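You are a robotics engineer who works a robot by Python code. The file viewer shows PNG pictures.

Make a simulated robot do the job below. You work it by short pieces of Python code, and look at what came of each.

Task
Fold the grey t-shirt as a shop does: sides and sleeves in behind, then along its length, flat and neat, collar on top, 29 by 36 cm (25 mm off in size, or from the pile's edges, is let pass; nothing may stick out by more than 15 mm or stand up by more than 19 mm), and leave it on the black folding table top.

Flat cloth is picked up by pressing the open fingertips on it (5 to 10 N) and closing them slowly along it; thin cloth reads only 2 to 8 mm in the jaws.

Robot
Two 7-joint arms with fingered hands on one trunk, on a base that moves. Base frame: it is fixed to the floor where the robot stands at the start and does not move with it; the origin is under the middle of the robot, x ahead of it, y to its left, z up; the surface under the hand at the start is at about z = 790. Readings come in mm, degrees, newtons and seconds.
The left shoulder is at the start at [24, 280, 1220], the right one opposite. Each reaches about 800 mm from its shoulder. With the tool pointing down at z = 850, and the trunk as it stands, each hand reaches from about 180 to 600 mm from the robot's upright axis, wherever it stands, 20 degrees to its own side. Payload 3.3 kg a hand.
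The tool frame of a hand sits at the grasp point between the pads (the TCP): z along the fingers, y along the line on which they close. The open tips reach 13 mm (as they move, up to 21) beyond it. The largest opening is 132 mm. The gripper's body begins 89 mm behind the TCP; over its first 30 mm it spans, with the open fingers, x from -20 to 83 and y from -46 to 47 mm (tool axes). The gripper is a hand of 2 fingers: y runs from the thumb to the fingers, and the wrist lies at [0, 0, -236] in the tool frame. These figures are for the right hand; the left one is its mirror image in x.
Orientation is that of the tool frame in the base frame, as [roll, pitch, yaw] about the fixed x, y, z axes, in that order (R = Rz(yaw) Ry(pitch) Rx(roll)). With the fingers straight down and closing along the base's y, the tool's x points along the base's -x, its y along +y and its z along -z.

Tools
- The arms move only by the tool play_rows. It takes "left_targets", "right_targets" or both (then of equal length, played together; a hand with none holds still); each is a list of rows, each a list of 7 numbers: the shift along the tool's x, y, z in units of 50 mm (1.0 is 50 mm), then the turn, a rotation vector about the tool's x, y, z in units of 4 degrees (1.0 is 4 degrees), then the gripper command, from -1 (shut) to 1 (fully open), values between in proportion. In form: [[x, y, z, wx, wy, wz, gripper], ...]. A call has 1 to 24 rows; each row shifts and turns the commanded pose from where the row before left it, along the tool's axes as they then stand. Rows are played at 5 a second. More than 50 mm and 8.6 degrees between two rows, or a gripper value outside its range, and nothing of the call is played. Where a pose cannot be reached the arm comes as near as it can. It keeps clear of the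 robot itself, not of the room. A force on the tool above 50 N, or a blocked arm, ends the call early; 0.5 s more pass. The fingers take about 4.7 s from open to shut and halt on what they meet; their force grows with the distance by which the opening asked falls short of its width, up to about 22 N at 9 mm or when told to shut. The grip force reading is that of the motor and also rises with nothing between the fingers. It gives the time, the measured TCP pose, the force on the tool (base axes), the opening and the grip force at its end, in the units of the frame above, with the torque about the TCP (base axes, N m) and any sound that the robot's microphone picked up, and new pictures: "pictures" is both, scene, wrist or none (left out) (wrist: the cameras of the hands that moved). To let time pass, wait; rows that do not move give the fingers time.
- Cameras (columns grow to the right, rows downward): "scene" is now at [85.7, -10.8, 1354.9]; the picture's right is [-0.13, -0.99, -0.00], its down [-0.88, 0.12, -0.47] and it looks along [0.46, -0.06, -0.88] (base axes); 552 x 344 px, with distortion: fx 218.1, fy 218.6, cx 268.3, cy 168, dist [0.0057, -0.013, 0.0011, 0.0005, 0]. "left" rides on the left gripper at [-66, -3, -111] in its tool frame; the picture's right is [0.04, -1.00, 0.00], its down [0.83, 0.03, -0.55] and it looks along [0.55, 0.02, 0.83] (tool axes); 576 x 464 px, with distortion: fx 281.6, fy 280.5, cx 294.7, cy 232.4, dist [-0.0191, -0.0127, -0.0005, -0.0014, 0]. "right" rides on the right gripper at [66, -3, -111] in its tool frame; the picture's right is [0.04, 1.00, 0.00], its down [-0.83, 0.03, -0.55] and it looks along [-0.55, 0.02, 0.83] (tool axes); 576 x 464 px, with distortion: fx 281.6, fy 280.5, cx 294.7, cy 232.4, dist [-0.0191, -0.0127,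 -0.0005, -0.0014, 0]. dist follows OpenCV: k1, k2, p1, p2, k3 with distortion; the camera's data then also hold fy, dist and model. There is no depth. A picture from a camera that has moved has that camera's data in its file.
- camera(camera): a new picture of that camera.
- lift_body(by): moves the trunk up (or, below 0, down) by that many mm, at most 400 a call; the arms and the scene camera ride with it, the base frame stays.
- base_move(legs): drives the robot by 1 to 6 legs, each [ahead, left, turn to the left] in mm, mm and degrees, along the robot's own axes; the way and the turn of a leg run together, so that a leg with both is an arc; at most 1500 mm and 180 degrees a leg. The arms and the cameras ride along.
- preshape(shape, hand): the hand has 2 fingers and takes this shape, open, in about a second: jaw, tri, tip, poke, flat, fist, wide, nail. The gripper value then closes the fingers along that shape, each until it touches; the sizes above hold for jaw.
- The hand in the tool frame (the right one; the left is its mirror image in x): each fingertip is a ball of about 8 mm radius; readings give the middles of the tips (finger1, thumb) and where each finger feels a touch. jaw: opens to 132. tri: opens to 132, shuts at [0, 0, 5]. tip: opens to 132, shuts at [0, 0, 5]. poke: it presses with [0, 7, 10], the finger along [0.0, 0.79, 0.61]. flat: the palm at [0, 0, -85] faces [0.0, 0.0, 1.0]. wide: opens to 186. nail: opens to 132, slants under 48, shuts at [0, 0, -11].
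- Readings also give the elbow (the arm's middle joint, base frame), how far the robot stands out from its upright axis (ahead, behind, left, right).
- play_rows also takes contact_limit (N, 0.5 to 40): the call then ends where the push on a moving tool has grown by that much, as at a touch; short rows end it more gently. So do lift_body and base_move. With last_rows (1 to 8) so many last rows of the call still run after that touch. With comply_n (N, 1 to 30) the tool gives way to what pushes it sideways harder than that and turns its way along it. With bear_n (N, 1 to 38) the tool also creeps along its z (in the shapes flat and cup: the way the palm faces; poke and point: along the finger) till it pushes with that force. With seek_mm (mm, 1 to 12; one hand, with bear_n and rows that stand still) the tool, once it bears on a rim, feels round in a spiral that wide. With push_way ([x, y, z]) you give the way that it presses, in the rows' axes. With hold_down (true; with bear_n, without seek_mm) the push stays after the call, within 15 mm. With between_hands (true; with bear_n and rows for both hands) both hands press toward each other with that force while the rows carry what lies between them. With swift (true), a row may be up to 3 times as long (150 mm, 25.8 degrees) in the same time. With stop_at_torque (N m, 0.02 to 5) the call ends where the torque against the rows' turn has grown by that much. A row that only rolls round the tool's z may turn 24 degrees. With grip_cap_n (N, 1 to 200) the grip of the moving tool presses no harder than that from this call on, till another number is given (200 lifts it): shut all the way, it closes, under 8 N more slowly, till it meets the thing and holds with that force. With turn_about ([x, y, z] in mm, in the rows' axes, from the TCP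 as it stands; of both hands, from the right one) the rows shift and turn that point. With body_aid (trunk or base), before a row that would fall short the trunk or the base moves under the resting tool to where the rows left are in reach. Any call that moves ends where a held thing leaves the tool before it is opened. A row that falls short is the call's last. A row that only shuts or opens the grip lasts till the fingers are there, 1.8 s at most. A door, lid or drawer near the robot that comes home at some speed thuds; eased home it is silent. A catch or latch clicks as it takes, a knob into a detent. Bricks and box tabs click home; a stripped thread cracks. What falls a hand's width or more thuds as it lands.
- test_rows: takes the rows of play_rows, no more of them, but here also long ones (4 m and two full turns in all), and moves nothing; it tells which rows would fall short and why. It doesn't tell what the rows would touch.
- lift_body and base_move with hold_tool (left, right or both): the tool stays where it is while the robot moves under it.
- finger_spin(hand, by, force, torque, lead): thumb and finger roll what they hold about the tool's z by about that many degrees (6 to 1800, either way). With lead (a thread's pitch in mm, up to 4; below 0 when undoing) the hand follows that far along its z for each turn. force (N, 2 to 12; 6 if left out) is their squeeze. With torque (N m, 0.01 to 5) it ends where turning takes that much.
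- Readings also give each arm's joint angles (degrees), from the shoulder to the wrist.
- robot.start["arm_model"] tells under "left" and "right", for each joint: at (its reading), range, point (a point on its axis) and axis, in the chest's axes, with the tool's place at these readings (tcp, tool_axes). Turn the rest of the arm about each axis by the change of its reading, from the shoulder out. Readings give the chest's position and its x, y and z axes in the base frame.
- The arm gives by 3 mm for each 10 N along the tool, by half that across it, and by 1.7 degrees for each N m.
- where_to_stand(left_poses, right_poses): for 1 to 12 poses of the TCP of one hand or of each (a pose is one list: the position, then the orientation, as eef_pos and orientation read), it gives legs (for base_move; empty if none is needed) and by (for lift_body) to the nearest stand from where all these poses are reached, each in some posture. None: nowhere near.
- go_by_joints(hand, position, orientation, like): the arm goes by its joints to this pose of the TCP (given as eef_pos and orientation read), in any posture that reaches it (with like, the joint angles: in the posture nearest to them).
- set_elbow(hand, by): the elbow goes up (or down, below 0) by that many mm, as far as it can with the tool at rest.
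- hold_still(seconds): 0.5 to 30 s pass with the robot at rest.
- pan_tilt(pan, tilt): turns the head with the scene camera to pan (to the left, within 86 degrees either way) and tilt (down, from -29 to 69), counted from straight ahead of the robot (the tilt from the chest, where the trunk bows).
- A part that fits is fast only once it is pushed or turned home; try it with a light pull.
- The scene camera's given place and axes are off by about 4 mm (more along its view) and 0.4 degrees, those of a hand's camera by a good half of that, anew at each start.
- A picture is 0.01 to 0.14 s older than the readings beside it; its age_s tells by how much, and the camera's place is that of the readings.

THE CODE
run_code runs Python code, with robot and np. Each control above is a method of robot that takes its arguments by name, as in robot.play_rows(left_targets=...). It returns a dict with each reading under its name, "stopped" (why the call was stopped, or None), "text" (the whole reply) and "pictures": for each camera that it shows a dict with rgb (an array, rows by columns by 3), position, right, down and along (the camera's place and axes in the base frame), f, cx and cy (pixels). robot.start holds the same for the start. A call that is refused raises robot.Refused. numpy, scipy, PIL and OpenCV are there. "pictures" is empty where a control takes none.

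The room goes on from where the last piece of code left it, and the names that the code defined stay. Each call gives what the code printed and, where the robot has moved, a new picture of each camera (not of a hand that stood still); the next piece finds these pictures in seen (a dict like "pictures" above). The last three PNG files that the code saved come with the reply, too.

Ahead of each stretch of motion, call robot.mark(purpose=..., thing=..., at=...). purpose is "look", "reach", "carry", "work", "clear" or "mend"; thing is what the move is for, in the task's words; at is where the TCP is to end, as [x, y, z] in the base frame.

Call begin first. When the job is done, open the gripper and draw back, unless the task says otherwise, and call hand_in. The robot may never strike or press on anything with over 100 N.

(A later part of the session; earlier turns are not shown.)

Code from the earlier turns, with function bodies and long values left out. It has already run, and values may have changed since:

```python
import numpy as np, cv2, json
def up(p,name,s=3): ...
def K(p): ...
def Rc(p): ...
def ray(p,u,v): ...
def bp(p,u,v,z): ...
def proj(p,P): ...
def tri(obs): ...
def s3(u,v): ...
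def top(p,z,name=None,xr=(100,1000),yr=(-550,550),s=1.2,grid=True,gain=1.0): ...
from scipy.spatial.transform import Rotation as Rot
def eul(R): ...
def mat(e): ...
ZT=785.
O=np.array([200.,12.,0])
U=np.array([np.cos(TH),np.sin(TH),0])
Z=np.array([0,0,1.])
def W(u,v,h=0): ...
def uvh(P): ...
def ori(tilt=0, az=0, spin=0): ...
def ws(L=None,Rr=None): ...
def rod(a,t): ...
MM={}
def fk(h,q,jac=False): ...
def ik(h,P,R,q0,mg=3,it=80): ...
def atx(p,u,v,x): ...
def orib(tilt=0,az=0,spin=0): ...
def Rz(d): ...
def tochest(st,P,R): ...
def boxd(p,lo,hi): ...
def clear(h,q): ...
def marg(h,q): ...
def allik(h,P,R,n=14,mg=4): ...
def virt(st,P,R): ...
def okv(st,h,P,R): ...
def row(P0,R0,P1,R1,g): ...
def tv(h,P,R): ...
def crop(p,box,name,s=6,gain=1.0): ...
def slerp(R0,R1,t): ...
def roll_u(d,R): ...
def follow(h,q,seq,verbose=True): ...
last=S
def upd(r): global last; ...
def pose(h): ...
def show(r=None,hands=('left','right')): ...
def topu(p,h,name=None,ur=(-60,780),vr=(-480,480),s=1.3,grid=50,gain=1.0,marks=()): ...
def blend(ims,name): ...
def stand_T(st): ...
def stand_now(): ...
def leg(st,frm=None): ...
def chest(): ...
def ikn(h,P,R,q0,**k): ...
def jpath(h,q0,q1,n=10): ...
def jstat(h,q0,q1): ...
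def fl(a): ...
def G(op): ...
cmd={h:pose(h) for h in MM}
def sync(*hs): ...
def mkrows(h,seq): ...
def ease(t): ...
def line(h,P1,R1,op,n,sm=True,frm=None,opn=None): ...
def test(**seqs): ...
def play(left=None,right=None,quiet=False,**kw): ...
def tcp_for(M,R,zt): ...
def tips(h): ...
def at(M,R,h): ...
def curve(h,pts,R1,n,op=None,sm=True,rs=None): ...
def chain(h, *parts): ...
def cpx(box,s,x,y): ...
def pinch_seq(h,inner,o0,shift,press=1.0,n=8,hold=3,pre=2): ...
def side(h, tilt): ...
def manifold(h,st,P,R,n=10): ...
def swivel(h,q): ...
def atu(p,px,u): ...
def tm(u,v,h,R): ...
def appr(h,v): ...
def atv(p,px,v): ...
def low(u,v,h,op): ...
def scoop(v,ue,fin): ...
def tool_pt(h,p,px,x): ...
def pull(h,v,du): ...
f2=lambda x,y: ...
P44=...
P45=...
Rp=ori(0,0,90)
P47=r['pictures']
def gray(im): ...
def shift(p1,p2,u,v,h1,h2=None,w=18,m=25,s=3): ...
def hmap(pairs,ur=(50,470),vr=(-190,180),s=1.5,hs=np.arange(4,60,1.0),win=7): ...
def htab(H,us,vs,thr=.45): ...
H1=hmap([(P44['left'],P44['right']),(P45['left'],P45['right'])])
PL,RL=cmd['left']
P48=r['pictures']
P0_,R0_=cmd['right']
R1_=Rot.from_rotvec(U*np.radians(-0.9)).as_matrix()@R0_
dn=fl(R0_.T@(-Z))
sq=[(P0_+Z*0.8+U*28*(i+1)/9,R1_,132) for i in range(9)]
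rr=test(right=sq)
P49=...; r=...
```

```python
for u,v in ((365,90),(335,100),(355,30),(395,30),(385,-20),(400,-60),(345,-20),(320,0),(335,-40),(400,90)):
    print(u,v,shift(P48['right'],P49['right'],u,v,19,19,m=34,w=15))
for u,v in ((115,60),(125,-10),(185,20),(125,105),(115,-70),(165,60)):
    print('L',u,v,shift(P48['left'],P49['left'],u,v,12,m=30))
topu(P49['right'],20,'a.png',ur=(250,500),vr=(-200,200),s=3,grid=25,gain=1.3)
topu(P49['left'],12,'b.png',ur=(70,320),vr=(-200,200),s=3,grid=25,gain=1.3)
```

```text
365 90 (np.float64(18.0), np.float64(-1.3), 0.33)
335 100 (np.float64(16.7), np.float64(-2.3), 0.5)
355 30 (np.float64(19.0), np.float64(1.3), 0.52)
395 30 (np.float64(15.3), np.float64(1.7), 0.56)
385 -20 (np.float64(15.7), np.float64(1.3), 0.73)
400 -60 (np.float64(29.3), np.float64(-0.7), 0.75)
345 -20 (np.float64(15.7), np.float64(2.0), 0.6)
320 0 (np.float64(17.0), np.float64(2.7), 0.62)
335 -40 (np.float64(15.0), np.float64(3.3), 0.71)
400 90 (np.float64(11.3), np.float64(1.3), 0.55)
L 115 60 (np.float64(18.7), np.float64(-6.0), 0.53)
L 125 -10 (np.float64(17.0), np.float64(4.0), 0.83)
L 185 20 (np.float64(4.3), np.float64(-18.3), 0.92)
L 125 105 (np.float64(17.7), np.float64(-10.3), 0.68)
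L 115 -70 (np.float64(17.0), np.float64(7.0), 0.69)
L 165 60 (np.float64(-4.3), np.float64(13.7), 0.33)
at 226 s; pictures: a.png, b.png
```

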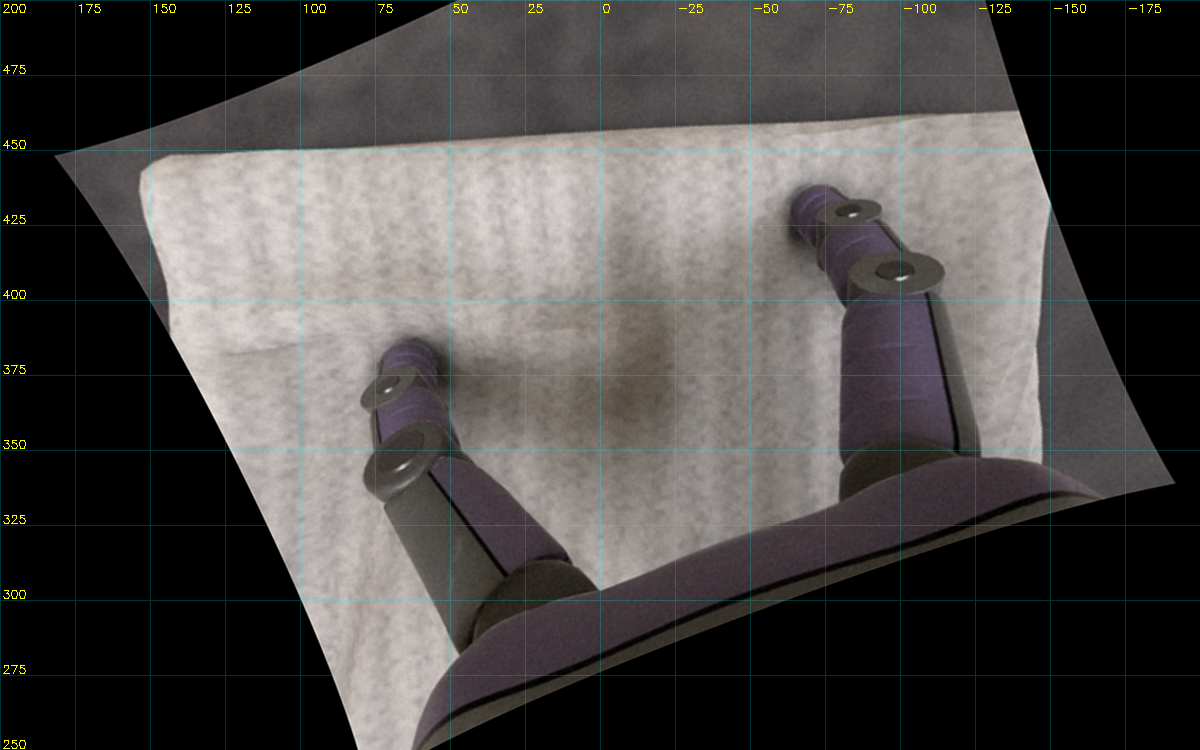

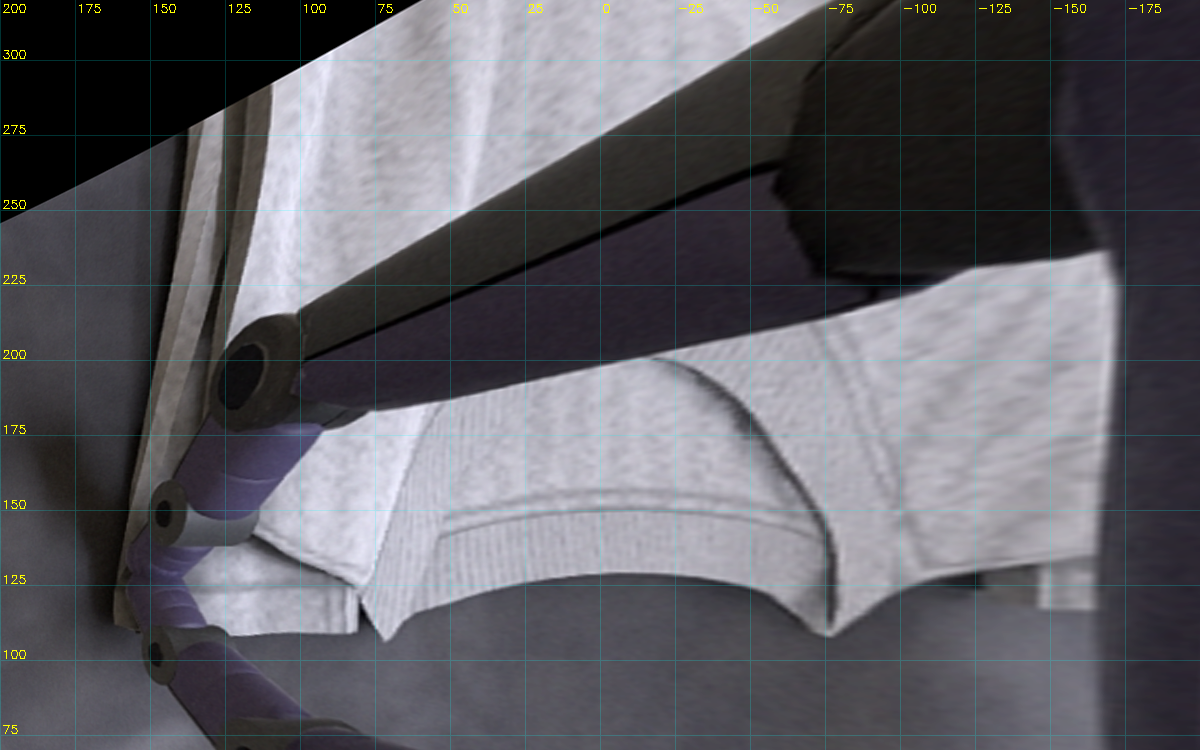

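```python
st=stand_now()
Rdl=ori(42,-26,-26)
def ydir(R): return R[:,1]
print(uvh(O+ZT*Z+74.5*Rdl[:,1]))
midL=W(378,-24,46)
PR,RR=cmd['right'];PL,RL=cmd['left']
sqR=curve('right',[PR+Z*35-U*8,W(300,-85,125),W(185,-150,110),tm(143,-160,70,Rp)],Rp,24,op=0,rs=lambda s:float(np.clip((s-.08)/.92,0,1)))
sqL=curve('left',[PL+Z*45,W(190,128,115),W(310,35,110),tm(378,-24,48,Rdl)],Rdl,24,op=132,rs=lambda s:float(np.clip((s-.12)/.88,0,1)))
sqL=[(p,R,132*np.clip((i-2)/21,0,1)) for i,(p,R,o) in enumerate(sqL)]
for h,s in (('left',sqL),('right',sqR)): print(np.abs(np.array(mkrows(h,s)))[:,:6].max(0).round(2), max(np.linalg.norm(x[3:6]) for x in mkrows(h,s)))
rr=test(left=sqL,right=sqR)
q=follow('left',np.array(last['left_joint angles']),[(st,p,R) for p,R,o in sqL[3::4]+[(tm(378,-24,22,Rdl),Rdl,0),(tm(425,-24,22,Rdl),Rdl,0)]]);
```

```text
[32.7 67.   0. ]
[0.1 0.4 0.3 0.6 0.4 1.7] 1.8562171383580952
[0.1 0.4 0.3 0.5 0.4 1.6] 1.6918786157432735
every row is in reach
left fingertips at the last pose, as now bent (base frame): [[569.0, -80.0, 827.0], [563.0, -87.0, 829.0]]
right fingertips at the last pose, as now bent (base frame): [[237.0, -156.0, 850.0], [383.0, -185.0, 853.0]]
   [127.1 152.   64.9] [ 126.1   18.5 -114.2  115.1  -65.    21.8    5.1] err 0 marg 19 clr 137 elb [ 58.4 339.9 433.1]
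   [174.4 135.1 108.8] [ 133.2   10.7 -115.6  107.1  -66.3   23.1  -17.6] err 0 marg 18 clr 117 elb [ 44.4 301.1 466.5]
   [246.4  91.5 126.5] [ 134.3    0.6 -120.1   94.4  -61.6   17.5  -46. ] err 0 marg 22 clr 90 elb [ 42.9 250.8 469.7]
   [305.8  38.9 112.4] [ 129.9   -5.9 -125.4   86.   -51.3    7.1  -72. ] err 0 marg 17 clr 74 elb [ 53.8 219.2 447.2]
   [349.3  -0.2  78.4] [ 122.1   -8.3 -131.4   79.   -38.    -1.5  -96.9] err 0 marg 15 clr 72 elb [ 71.8 209.  409.8]
   [375.  -22.5  51.7] [ 115.3   -9.1 -135.4   71.8  -27.8   -3.5 -115.1] err 0 marg 12 clr 76 elb [ 83.7 206.3 376.6]
   [375.  -22.5  25.7] [ 110.9   -9.  -134.9   69.9  -27.8   -6.  -117.6] err 0 marg 12 clr 81 elb [ 89.5 206.6 355.5]
   [422.  -22.5  25.7] [ 104.   -12.9 -136.2   48.9  -26.7    5.2 -125.2] err 0 marg 10 clr 77 elb [ 90.2 187.8 320.7]
at 230 s; pictures: scene
```

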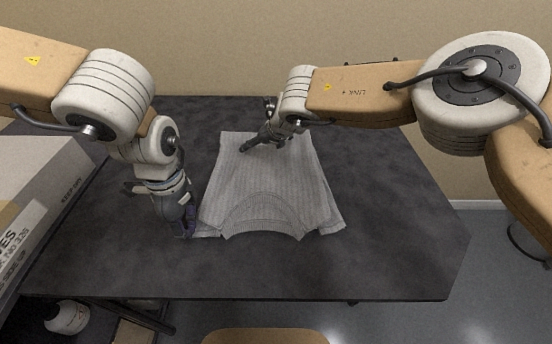

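```python
def tipmin(s): return [round(min(uvh(p+5*R[:,2]+k*(o/2+8)*R[:,1])[2] for k in (1,-1))) for p,R,o in s]
print(tipmin(sqL));print(tipmin(sqR))
if min(tipmin(sqL)[4:])>40 and min(tipmin(sqR)[3:])>40:
    robot.mark(purpose='mend',thing='grey t-shirt, right hem corner',at=fl(sqR[-1][0]))
    r=play(left=sqL,right=sqR,pictures='both'); P50=r['pictures']
    for h in MM: print(h,tips(h),last[h+'_ft_torque'])
    topu(P50['scene'],18,'a.png',ur=(50,500),vr=(-220,220),s=2.2,grid=50,gain=1.4);up(P50['right'],'b.png',2)
    topu(P50['left'],20,'c.png',ur=(250,500),vr=(-200,200),s=3,grid=25,gain=1.1)
```

```text
[25, 35, 47, 60, 72, 83, 93, 101, 107, 111, 114, 114, 113, 110, 105, 99, 92, 85, 77, 69, 62, 56, 52, 48]
[26, 36, 46, 59, 69, 79, 87, 95, 102, 107, 112, 115, 118, 119, 119, 117, 114, 109, 103, 95, 88, 81, 75, 70]
t 236.7 stopped None base [-19.3, 45.4, -10.8] chest [1.9, 40.6, 1077.5]
  left [374.  -23.   46.2] ori [179.6, 42.0, 142.8] F [-0.7, 0.7, -0.2] open 132.0 gf 0.0 tips [[-0.5, 74.5, 5.4], [-0.2, -75.5, 4.5]] q [111.2, -5.2, -125.0, 72.9, -35.7, -9.0, -122.4]
  right [ 142.9 -157.7   71.8] ori [-179.6, -0.5, -101.2] F [0.1, -0.5, -0.2] open 0.0 gf 3.2 tips [[0.5, 5.6, 5.2], [-0.4, -7.0, 4.8]] q [125.1, 16.4, -110.7, 111.5, -69.1, 22.9, 4.5]
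left [array([410.3,  42.2,  42.9]), array([343.7, -92.2,  42.6])] [-0.11, -0.09, 0.0]
right [array([ 137.3, -158.2,   66.6]), array([ 149.9, -157.4,   67. ])] [0.09, 0.03, -0.01]
at 237 s; pictures: scene, right, left, a.png, b.png, c.png
```

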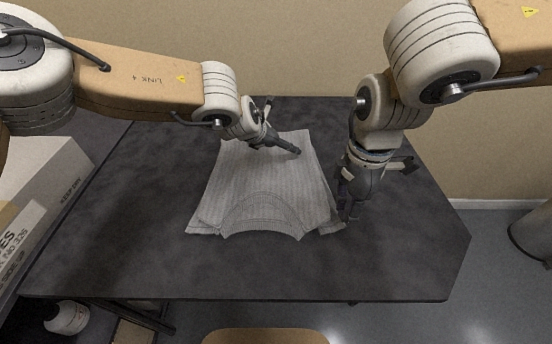

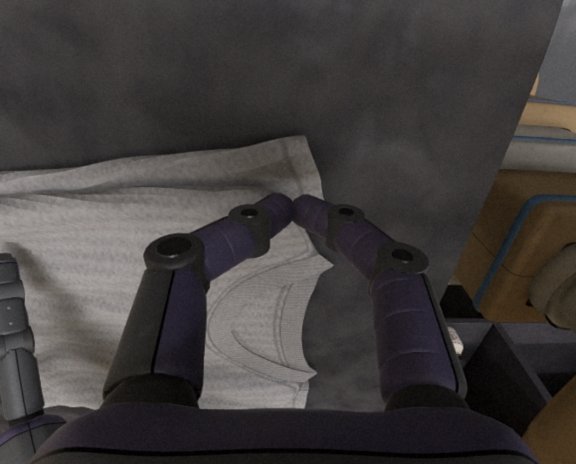

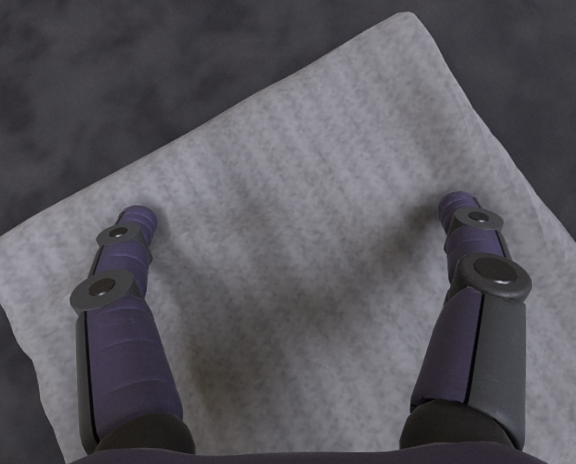

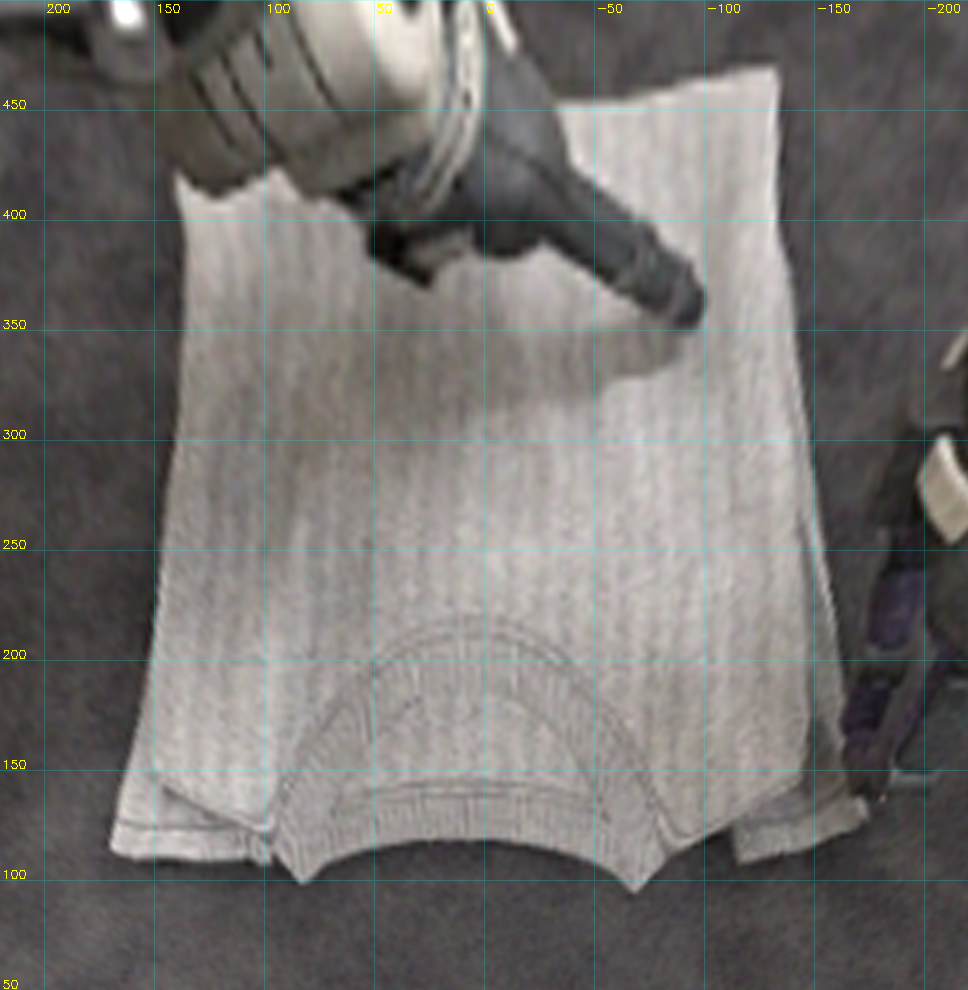

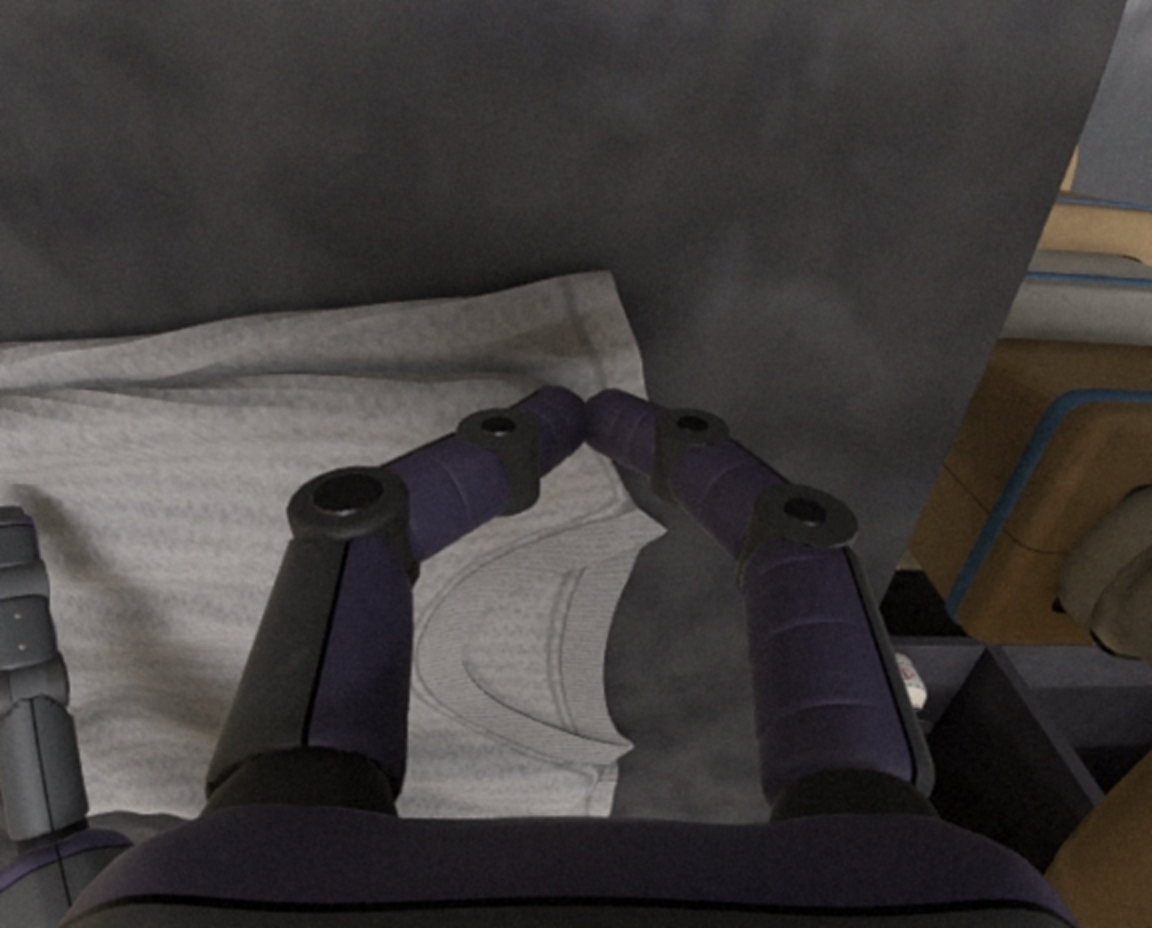

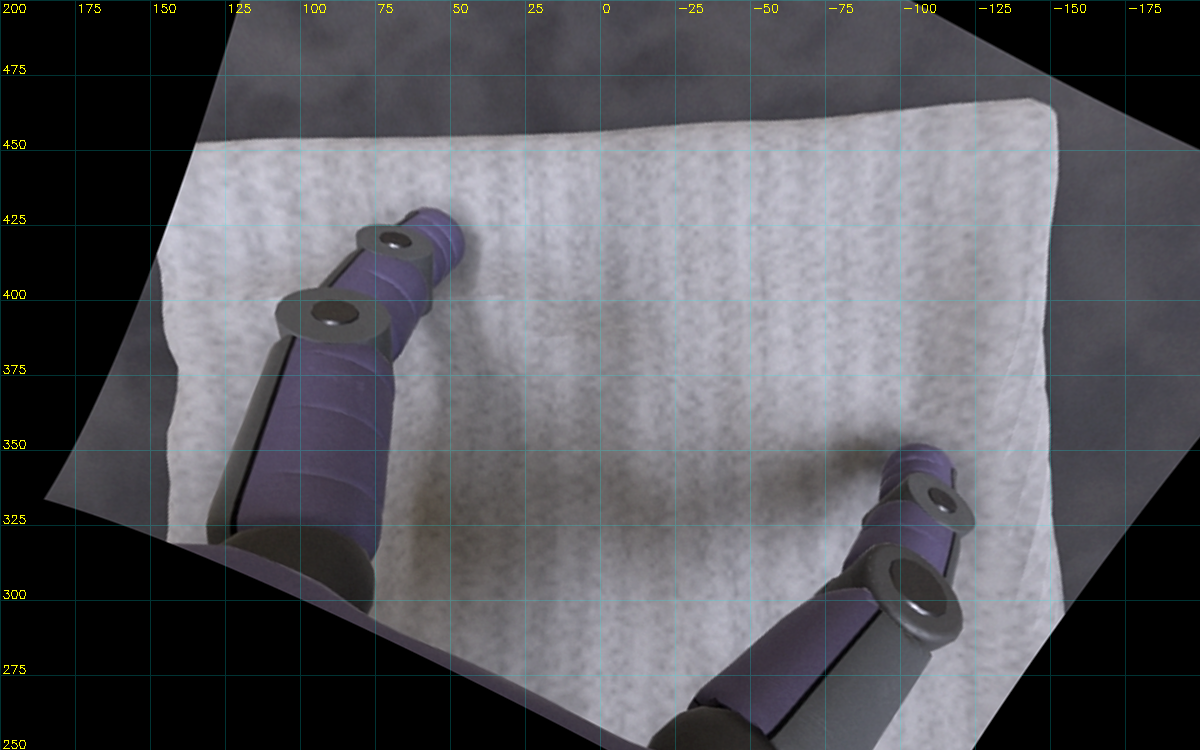

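```python
b=P50['right']
print([uvh(bp(b,*f2(*q),805)) for q in ((610,272),(645,398),(480,378),(400,375))],[uvh(bp(b,*f2(*q),815)) for q in ((480,378),(400,375))])
robot.mark(purpose='mend',thing='grey t-shirt, hold the hem corner',at=fl(tm(146,-160,18,Rp)))
sqR=chain('right',(tm(146,-160,26,Rp),Rp,0,6,True))
sqL=chain('left',(tm(378,-24,29,Rdl),Rdl,132,6,True))
r=play(left=sqL,right=sqR,pictures='wrist'); P51=r['pictures']
for h in MM: print(h,tips(h),last[h+'_ft_torque'])
up(P51['right'],'b.png',2)
```

```text
[array([ 138.8, -182.8,   20. ]), array([ 125.3, -143.6,   20. ]), array([ 177.9, -148.4,   20. ]), array([ 203.1, -148.4,   20. ])] [array([ 175.9, -153. ,   30. ]), array([ 199.5, -153. ,   30. ])]
t 238.3 stopped None base [-19.3, 45.4, -10.8] chest [2.0, 40.5, 1076.4]
  left [374.6 -23.8  27.8] ori [179.6, 42.0, 142.8] F [-1.0, 0.8, 0.6] open 132.0 gf 0.1 tips [[-0.2, 74.6, 4.9], [-0.2, -75.5, 4.5]] q [107.1, -4.5, -122.3, 71.3, -36.8, -11.7, -126.2]
  right [ 145.8 -158.4   27.9] ori [-179.6, -0.5, -101.2] F [0.3, 0.0, 0.1] open 0.0 gf 22.1 tips [[-0.4, 5.4, 4.4], [0.3, -4.8, 2.8]] q [119.2, 15.6, -113.5, 110.9, -66.9, 16.2, 4.3]
left [array([410.4,  41.7,  24.7]), array([344.3, -93. ,  24.2])] [-0.11, -0.12, 0.03]
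right [array([ 140.4, -158. ,   23.5]), array([ 150.6, -158.7,   25.1])] [0.01, 0.05, 0.0]
at 238 s; pictures: scene, right, left, b.png
```

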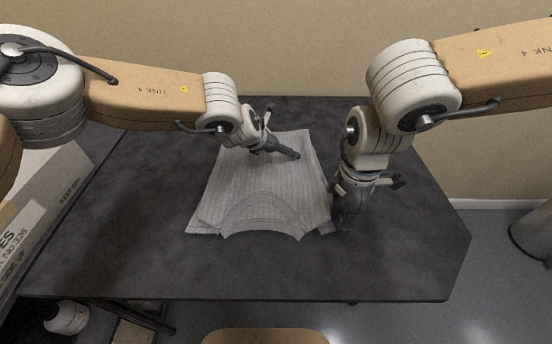

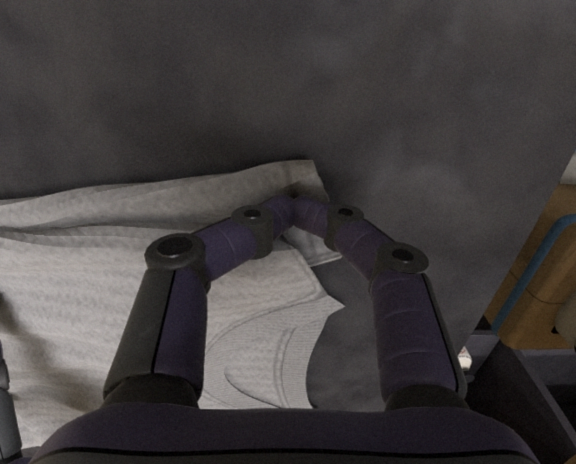

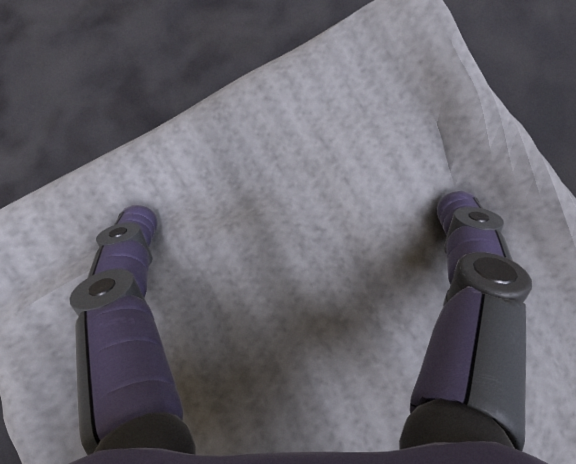

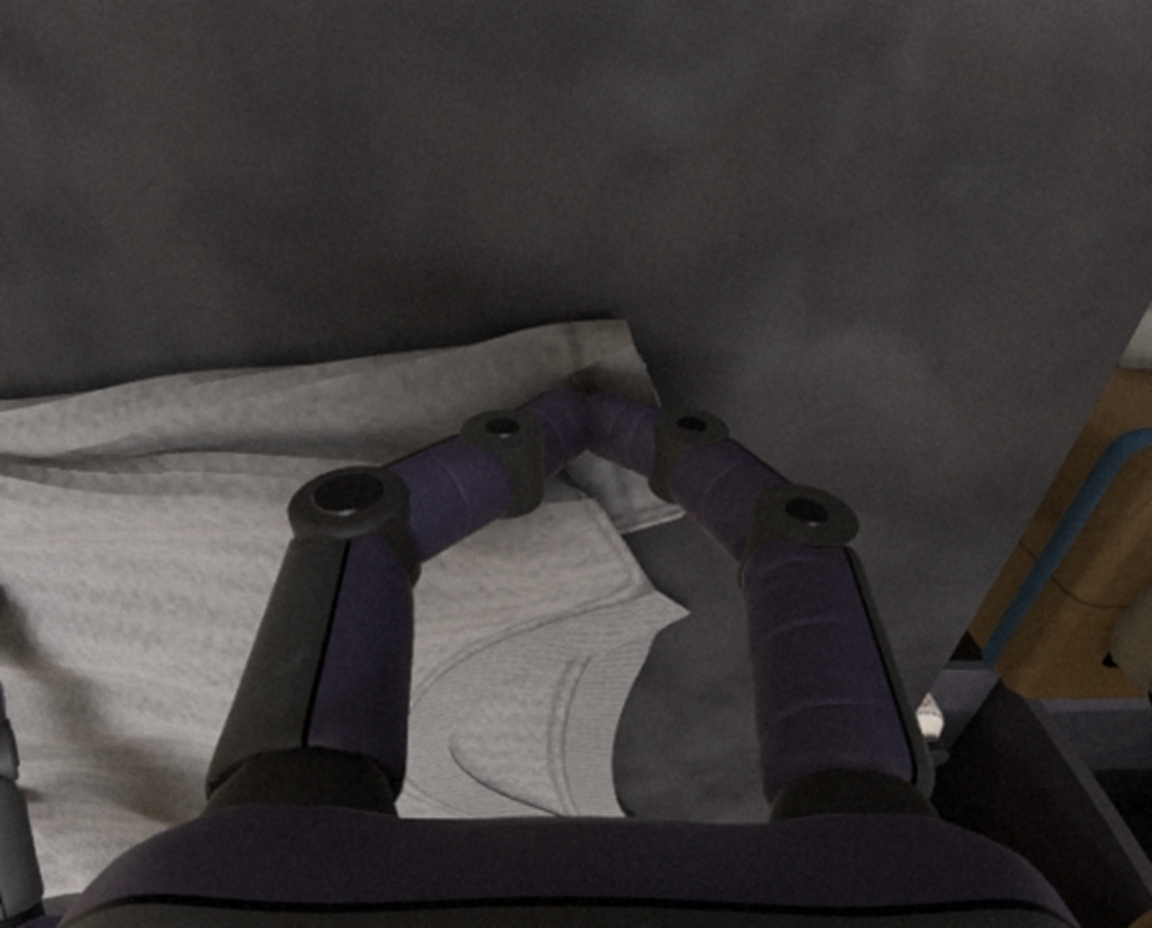

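```python
Pp=tm(151,-164,19,Rp)
r=play(right=line('right',Pp,Rp,0,3)+[(Pp,Rp,0)]*3,bear_n=12,hold_down=True); sync('right'); print(tips('right'))
Ps1=robot.camera(camera='scene')['pictures']['scene']; Pr1=robot.camera(camera='right')['pictures']['right']
P0_,R0_=cmd['left']; R1_=Rot.from_rotvec(U*np.radians(1.6)).as_matrix()@R0_
dn=fl(R0_.T@(-Z)); P0_=P0_-Z*5.5
sq=[(P0_,R1_,132)]*4+[(P0_+U*30*(i+1)/10,R1_,132) for i in range(10)]
rr=test(left=sq)
if 'every row' in rr['text']:
    robot.mark(purpose='mend',thing='grey t-shirt, slide top half even with the hem',at=fl(sq[-1][0]))
    r=play(left=sq,bear_n=9,push_way=dn,hold_down=True,pictures='both'); sync('left'); P52=r['pictures']
    print(tips('left'),last['left_ft_torque'],last['right_ft_force'],tips('right'))
    P52['right']=robot.camera(camera='right')['pictures']['right']
    blend([topu(p,18,None,ur=(50,500),vr=(-220,220),s=2.2,grid=50,gain=1.4) for p in (Ps1,P52['scene'])],'a.png')
    up(P52['right'],'b.png',2);topu(P52['left'],20,'c.png',ur=(270,520),vr=(-200,200),s=3,grid=25,gain=1.1)
```

```text
t 239.8 stopped None base [-19.3, 45.4, -10.8] chest [1.2, 41.3, 1076.4]
  right [ 150.6 -161.2   21.1] ori [-179.6, -0.4, -101.2] F [-1.3, 1.7, 9.9] open 0.0 gf 22.5 tips [[0.0, 6.3, 3.6], [0.2, -4.5, 3.3]] q [118.1, 16.0, -114.3, 109.6, -66.5, 15.5, 2.5]
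  ! left_mean force [-0.75, 0.63, 1.16]
  ! right_mean force [-2.34, 2.12, 15.29]
[array([ 144.3, -161.2,   17.5]), array([ 155.1, -161.5,   17.8])]
every row is in reach
left fingertips at the last pose, as now bent (base frame): [[640.0, -30.0, 805.0], [550.0, -149.0, 801.0]]
t 243.0 stopped None base [-19.3, 45.4, -10.8] chest [-0.3, 41.5, 1076.6]
  left [401.4 -25.1  23.3] ori [179.2, 41.3, 142.1] F [-6.7, 1.6, 9.9] open 132.0 gf 0.1 tips [[-0.3, 73.3, 5.6], [-0.2, -75.5, 4.5]] q [104.1, -8.2, -124.3, 58.2, -34.8, -4.2, -131.3]
[array([437.6,  38.8,  20.1]), array([370.5, -94. ,  19.3])] [-0.5, 0.2, -0.25] [1.4, 1.9, 11.6] [array([ 146.2, -161.9,   17.8]), array([ 155.6, -161.7,   17.7])]
at 243 s; pictures: scene, right, left, a.png, b.png, c.png
```

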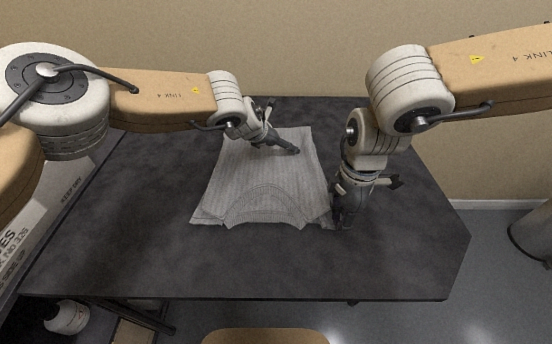

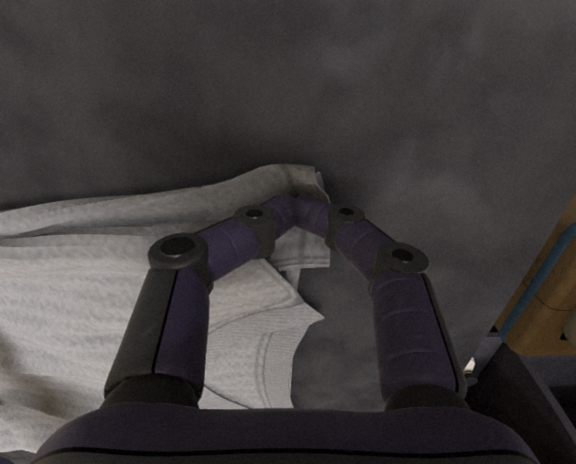

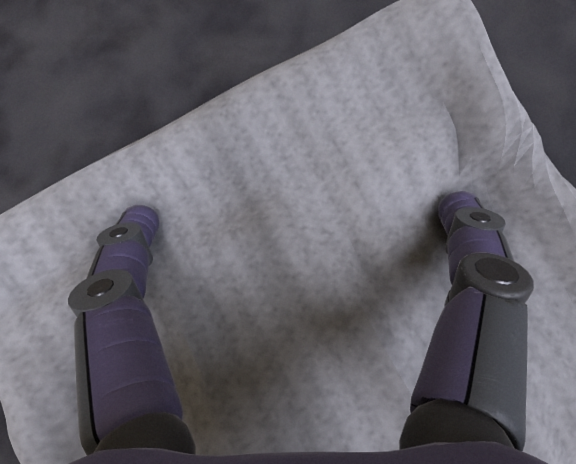

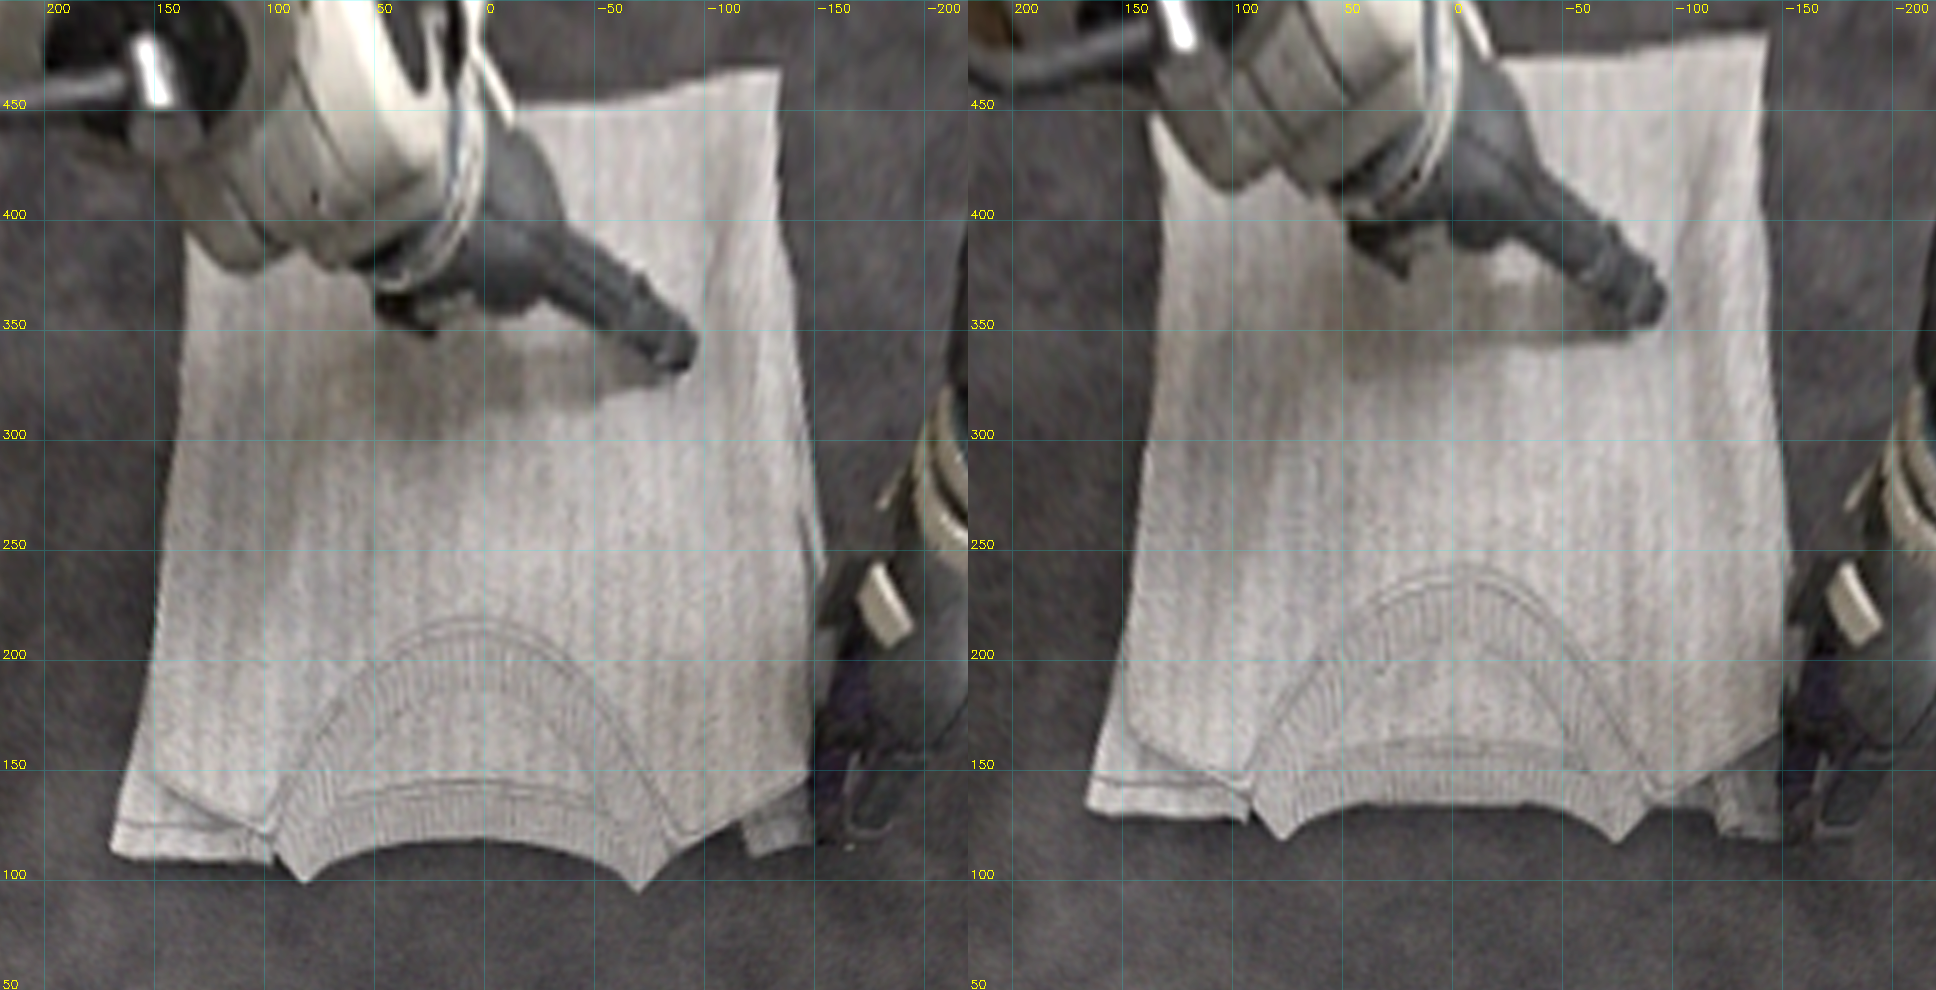

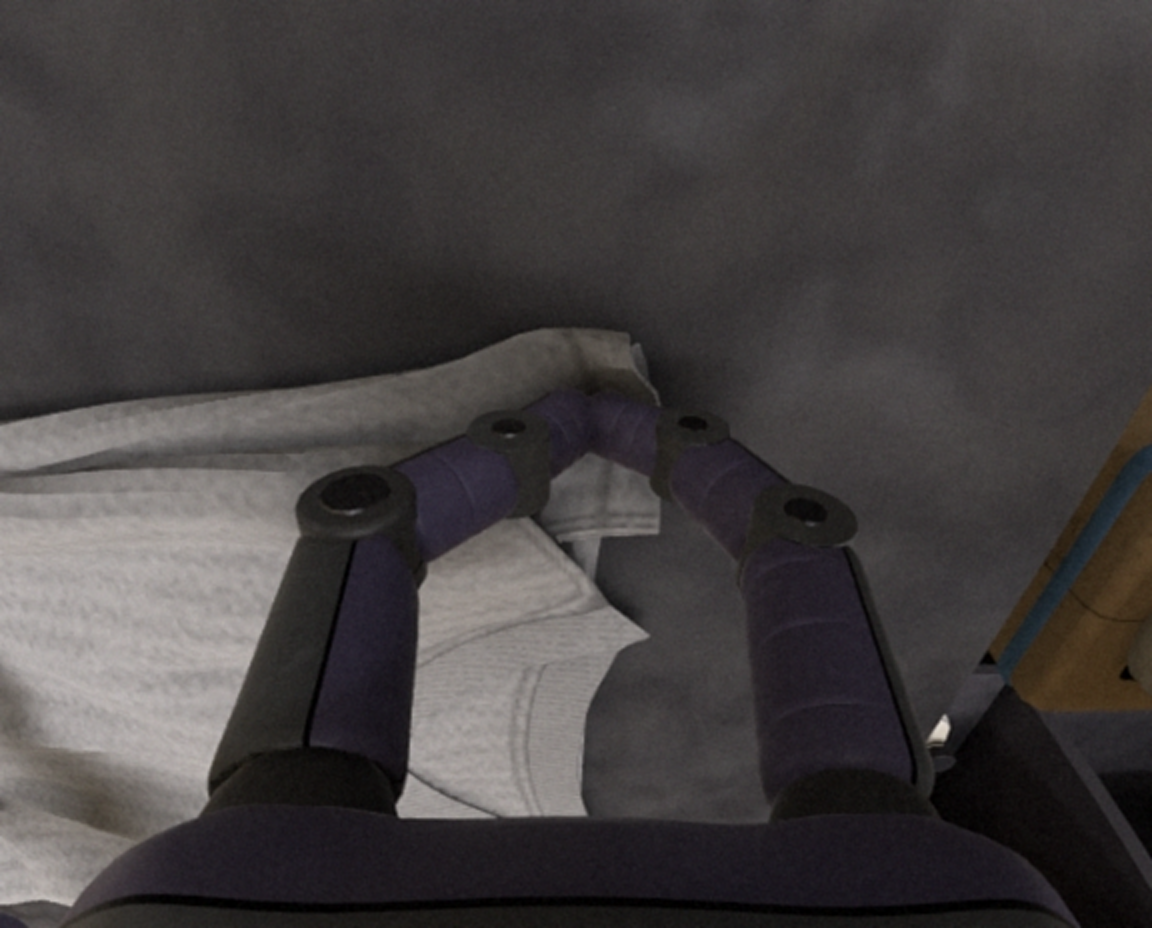

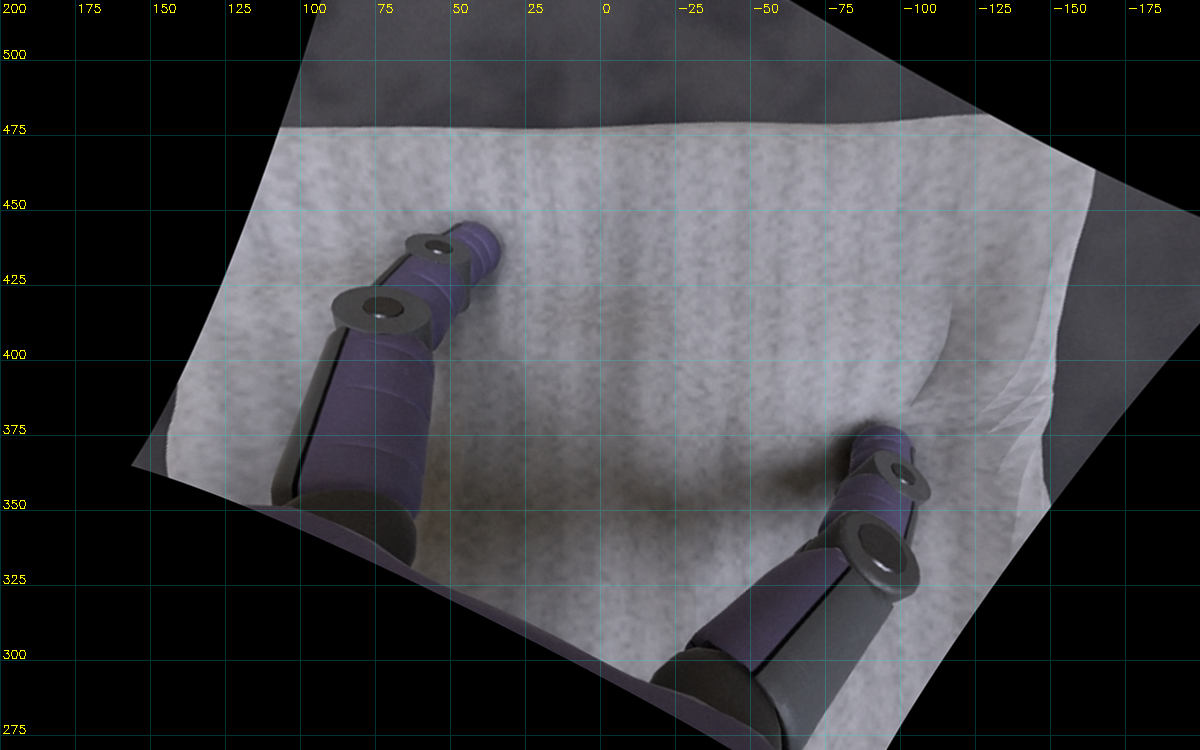

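```python
P0_,R0_=cmd['left']; R1_=Rot.from_rotvec(U*np.radians(1.0)).as_matrix()@R0_
dn=fl(R0_.T@(-Z)); P0_=P0_+Z*.8
sq=[(P0_+U*24*(i+1)/8,R1_,132) for i in range(8)]
rr=test(left=sq)
if 'every row' in rr['text']:
    robot.mark(purpose='mend',thing='grey t-shirt, slide top half even with the hem',at=fl(sq[-1][0]))
    r=play(left=sq,bear_n=9,push_way=dn,hold_down=True,pictures='both'); sync('left'); P53=r['pictures']
    print(tips('left'),last['left_ft_torque'],last['right_ft_force'],tips('right'))
    P53['right']=robot.camera(camera='right')['pictures']['right']
    blend([topu(p,18,None,ur=(80,530),vr=(-220,220),s=2.2,grid=50,gain=1.4) for p in (P52['scene'],P53['scene'])],'a.png')
    topu(P53['right'],8,'b.png',ur=(100,300),vr=(-200,100),s=4,grid=25,gain=1.3);topu(P53['left'],20,'c.png',ur=(270,520),vr=(-200,200),s=3,grid=25,gain=1.1)
```

```text
every row is in reach
left fingertips at the last pose, as now bent (base frame): [[663.0, -35.0, 805.0], [573.0, -153.0, 799.0]]
t 249.1 stopped None base [-19.3, 45.4, -10.8] chest [-0.1, 41.3, 1076.5]
  left [426.1 -25.8  24.1] ori [178.4, 40.4, 141.4] F [-6.6, 0.6, 9.4] open 131.3 gf 0.0 tips [[0.3, 73.7, 5.2], [-0.2, -75.5, 4.5]] q [101.2, -13.4, -127.0, 43.2, -34.5, 4.9, -135.5]
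[array([462. ,  38.7,  21.5]), array([395. , -94.6,  19.2])] [-0.52, 0.26, -0.21] [1.8, 1.6, 11.5] [array([ 146.5, -162. ,   17.8]), array([ 155.9, -161.7,   17.7])]
at 249 s; pictures: scene, left, a.png, b.png, c.png
```

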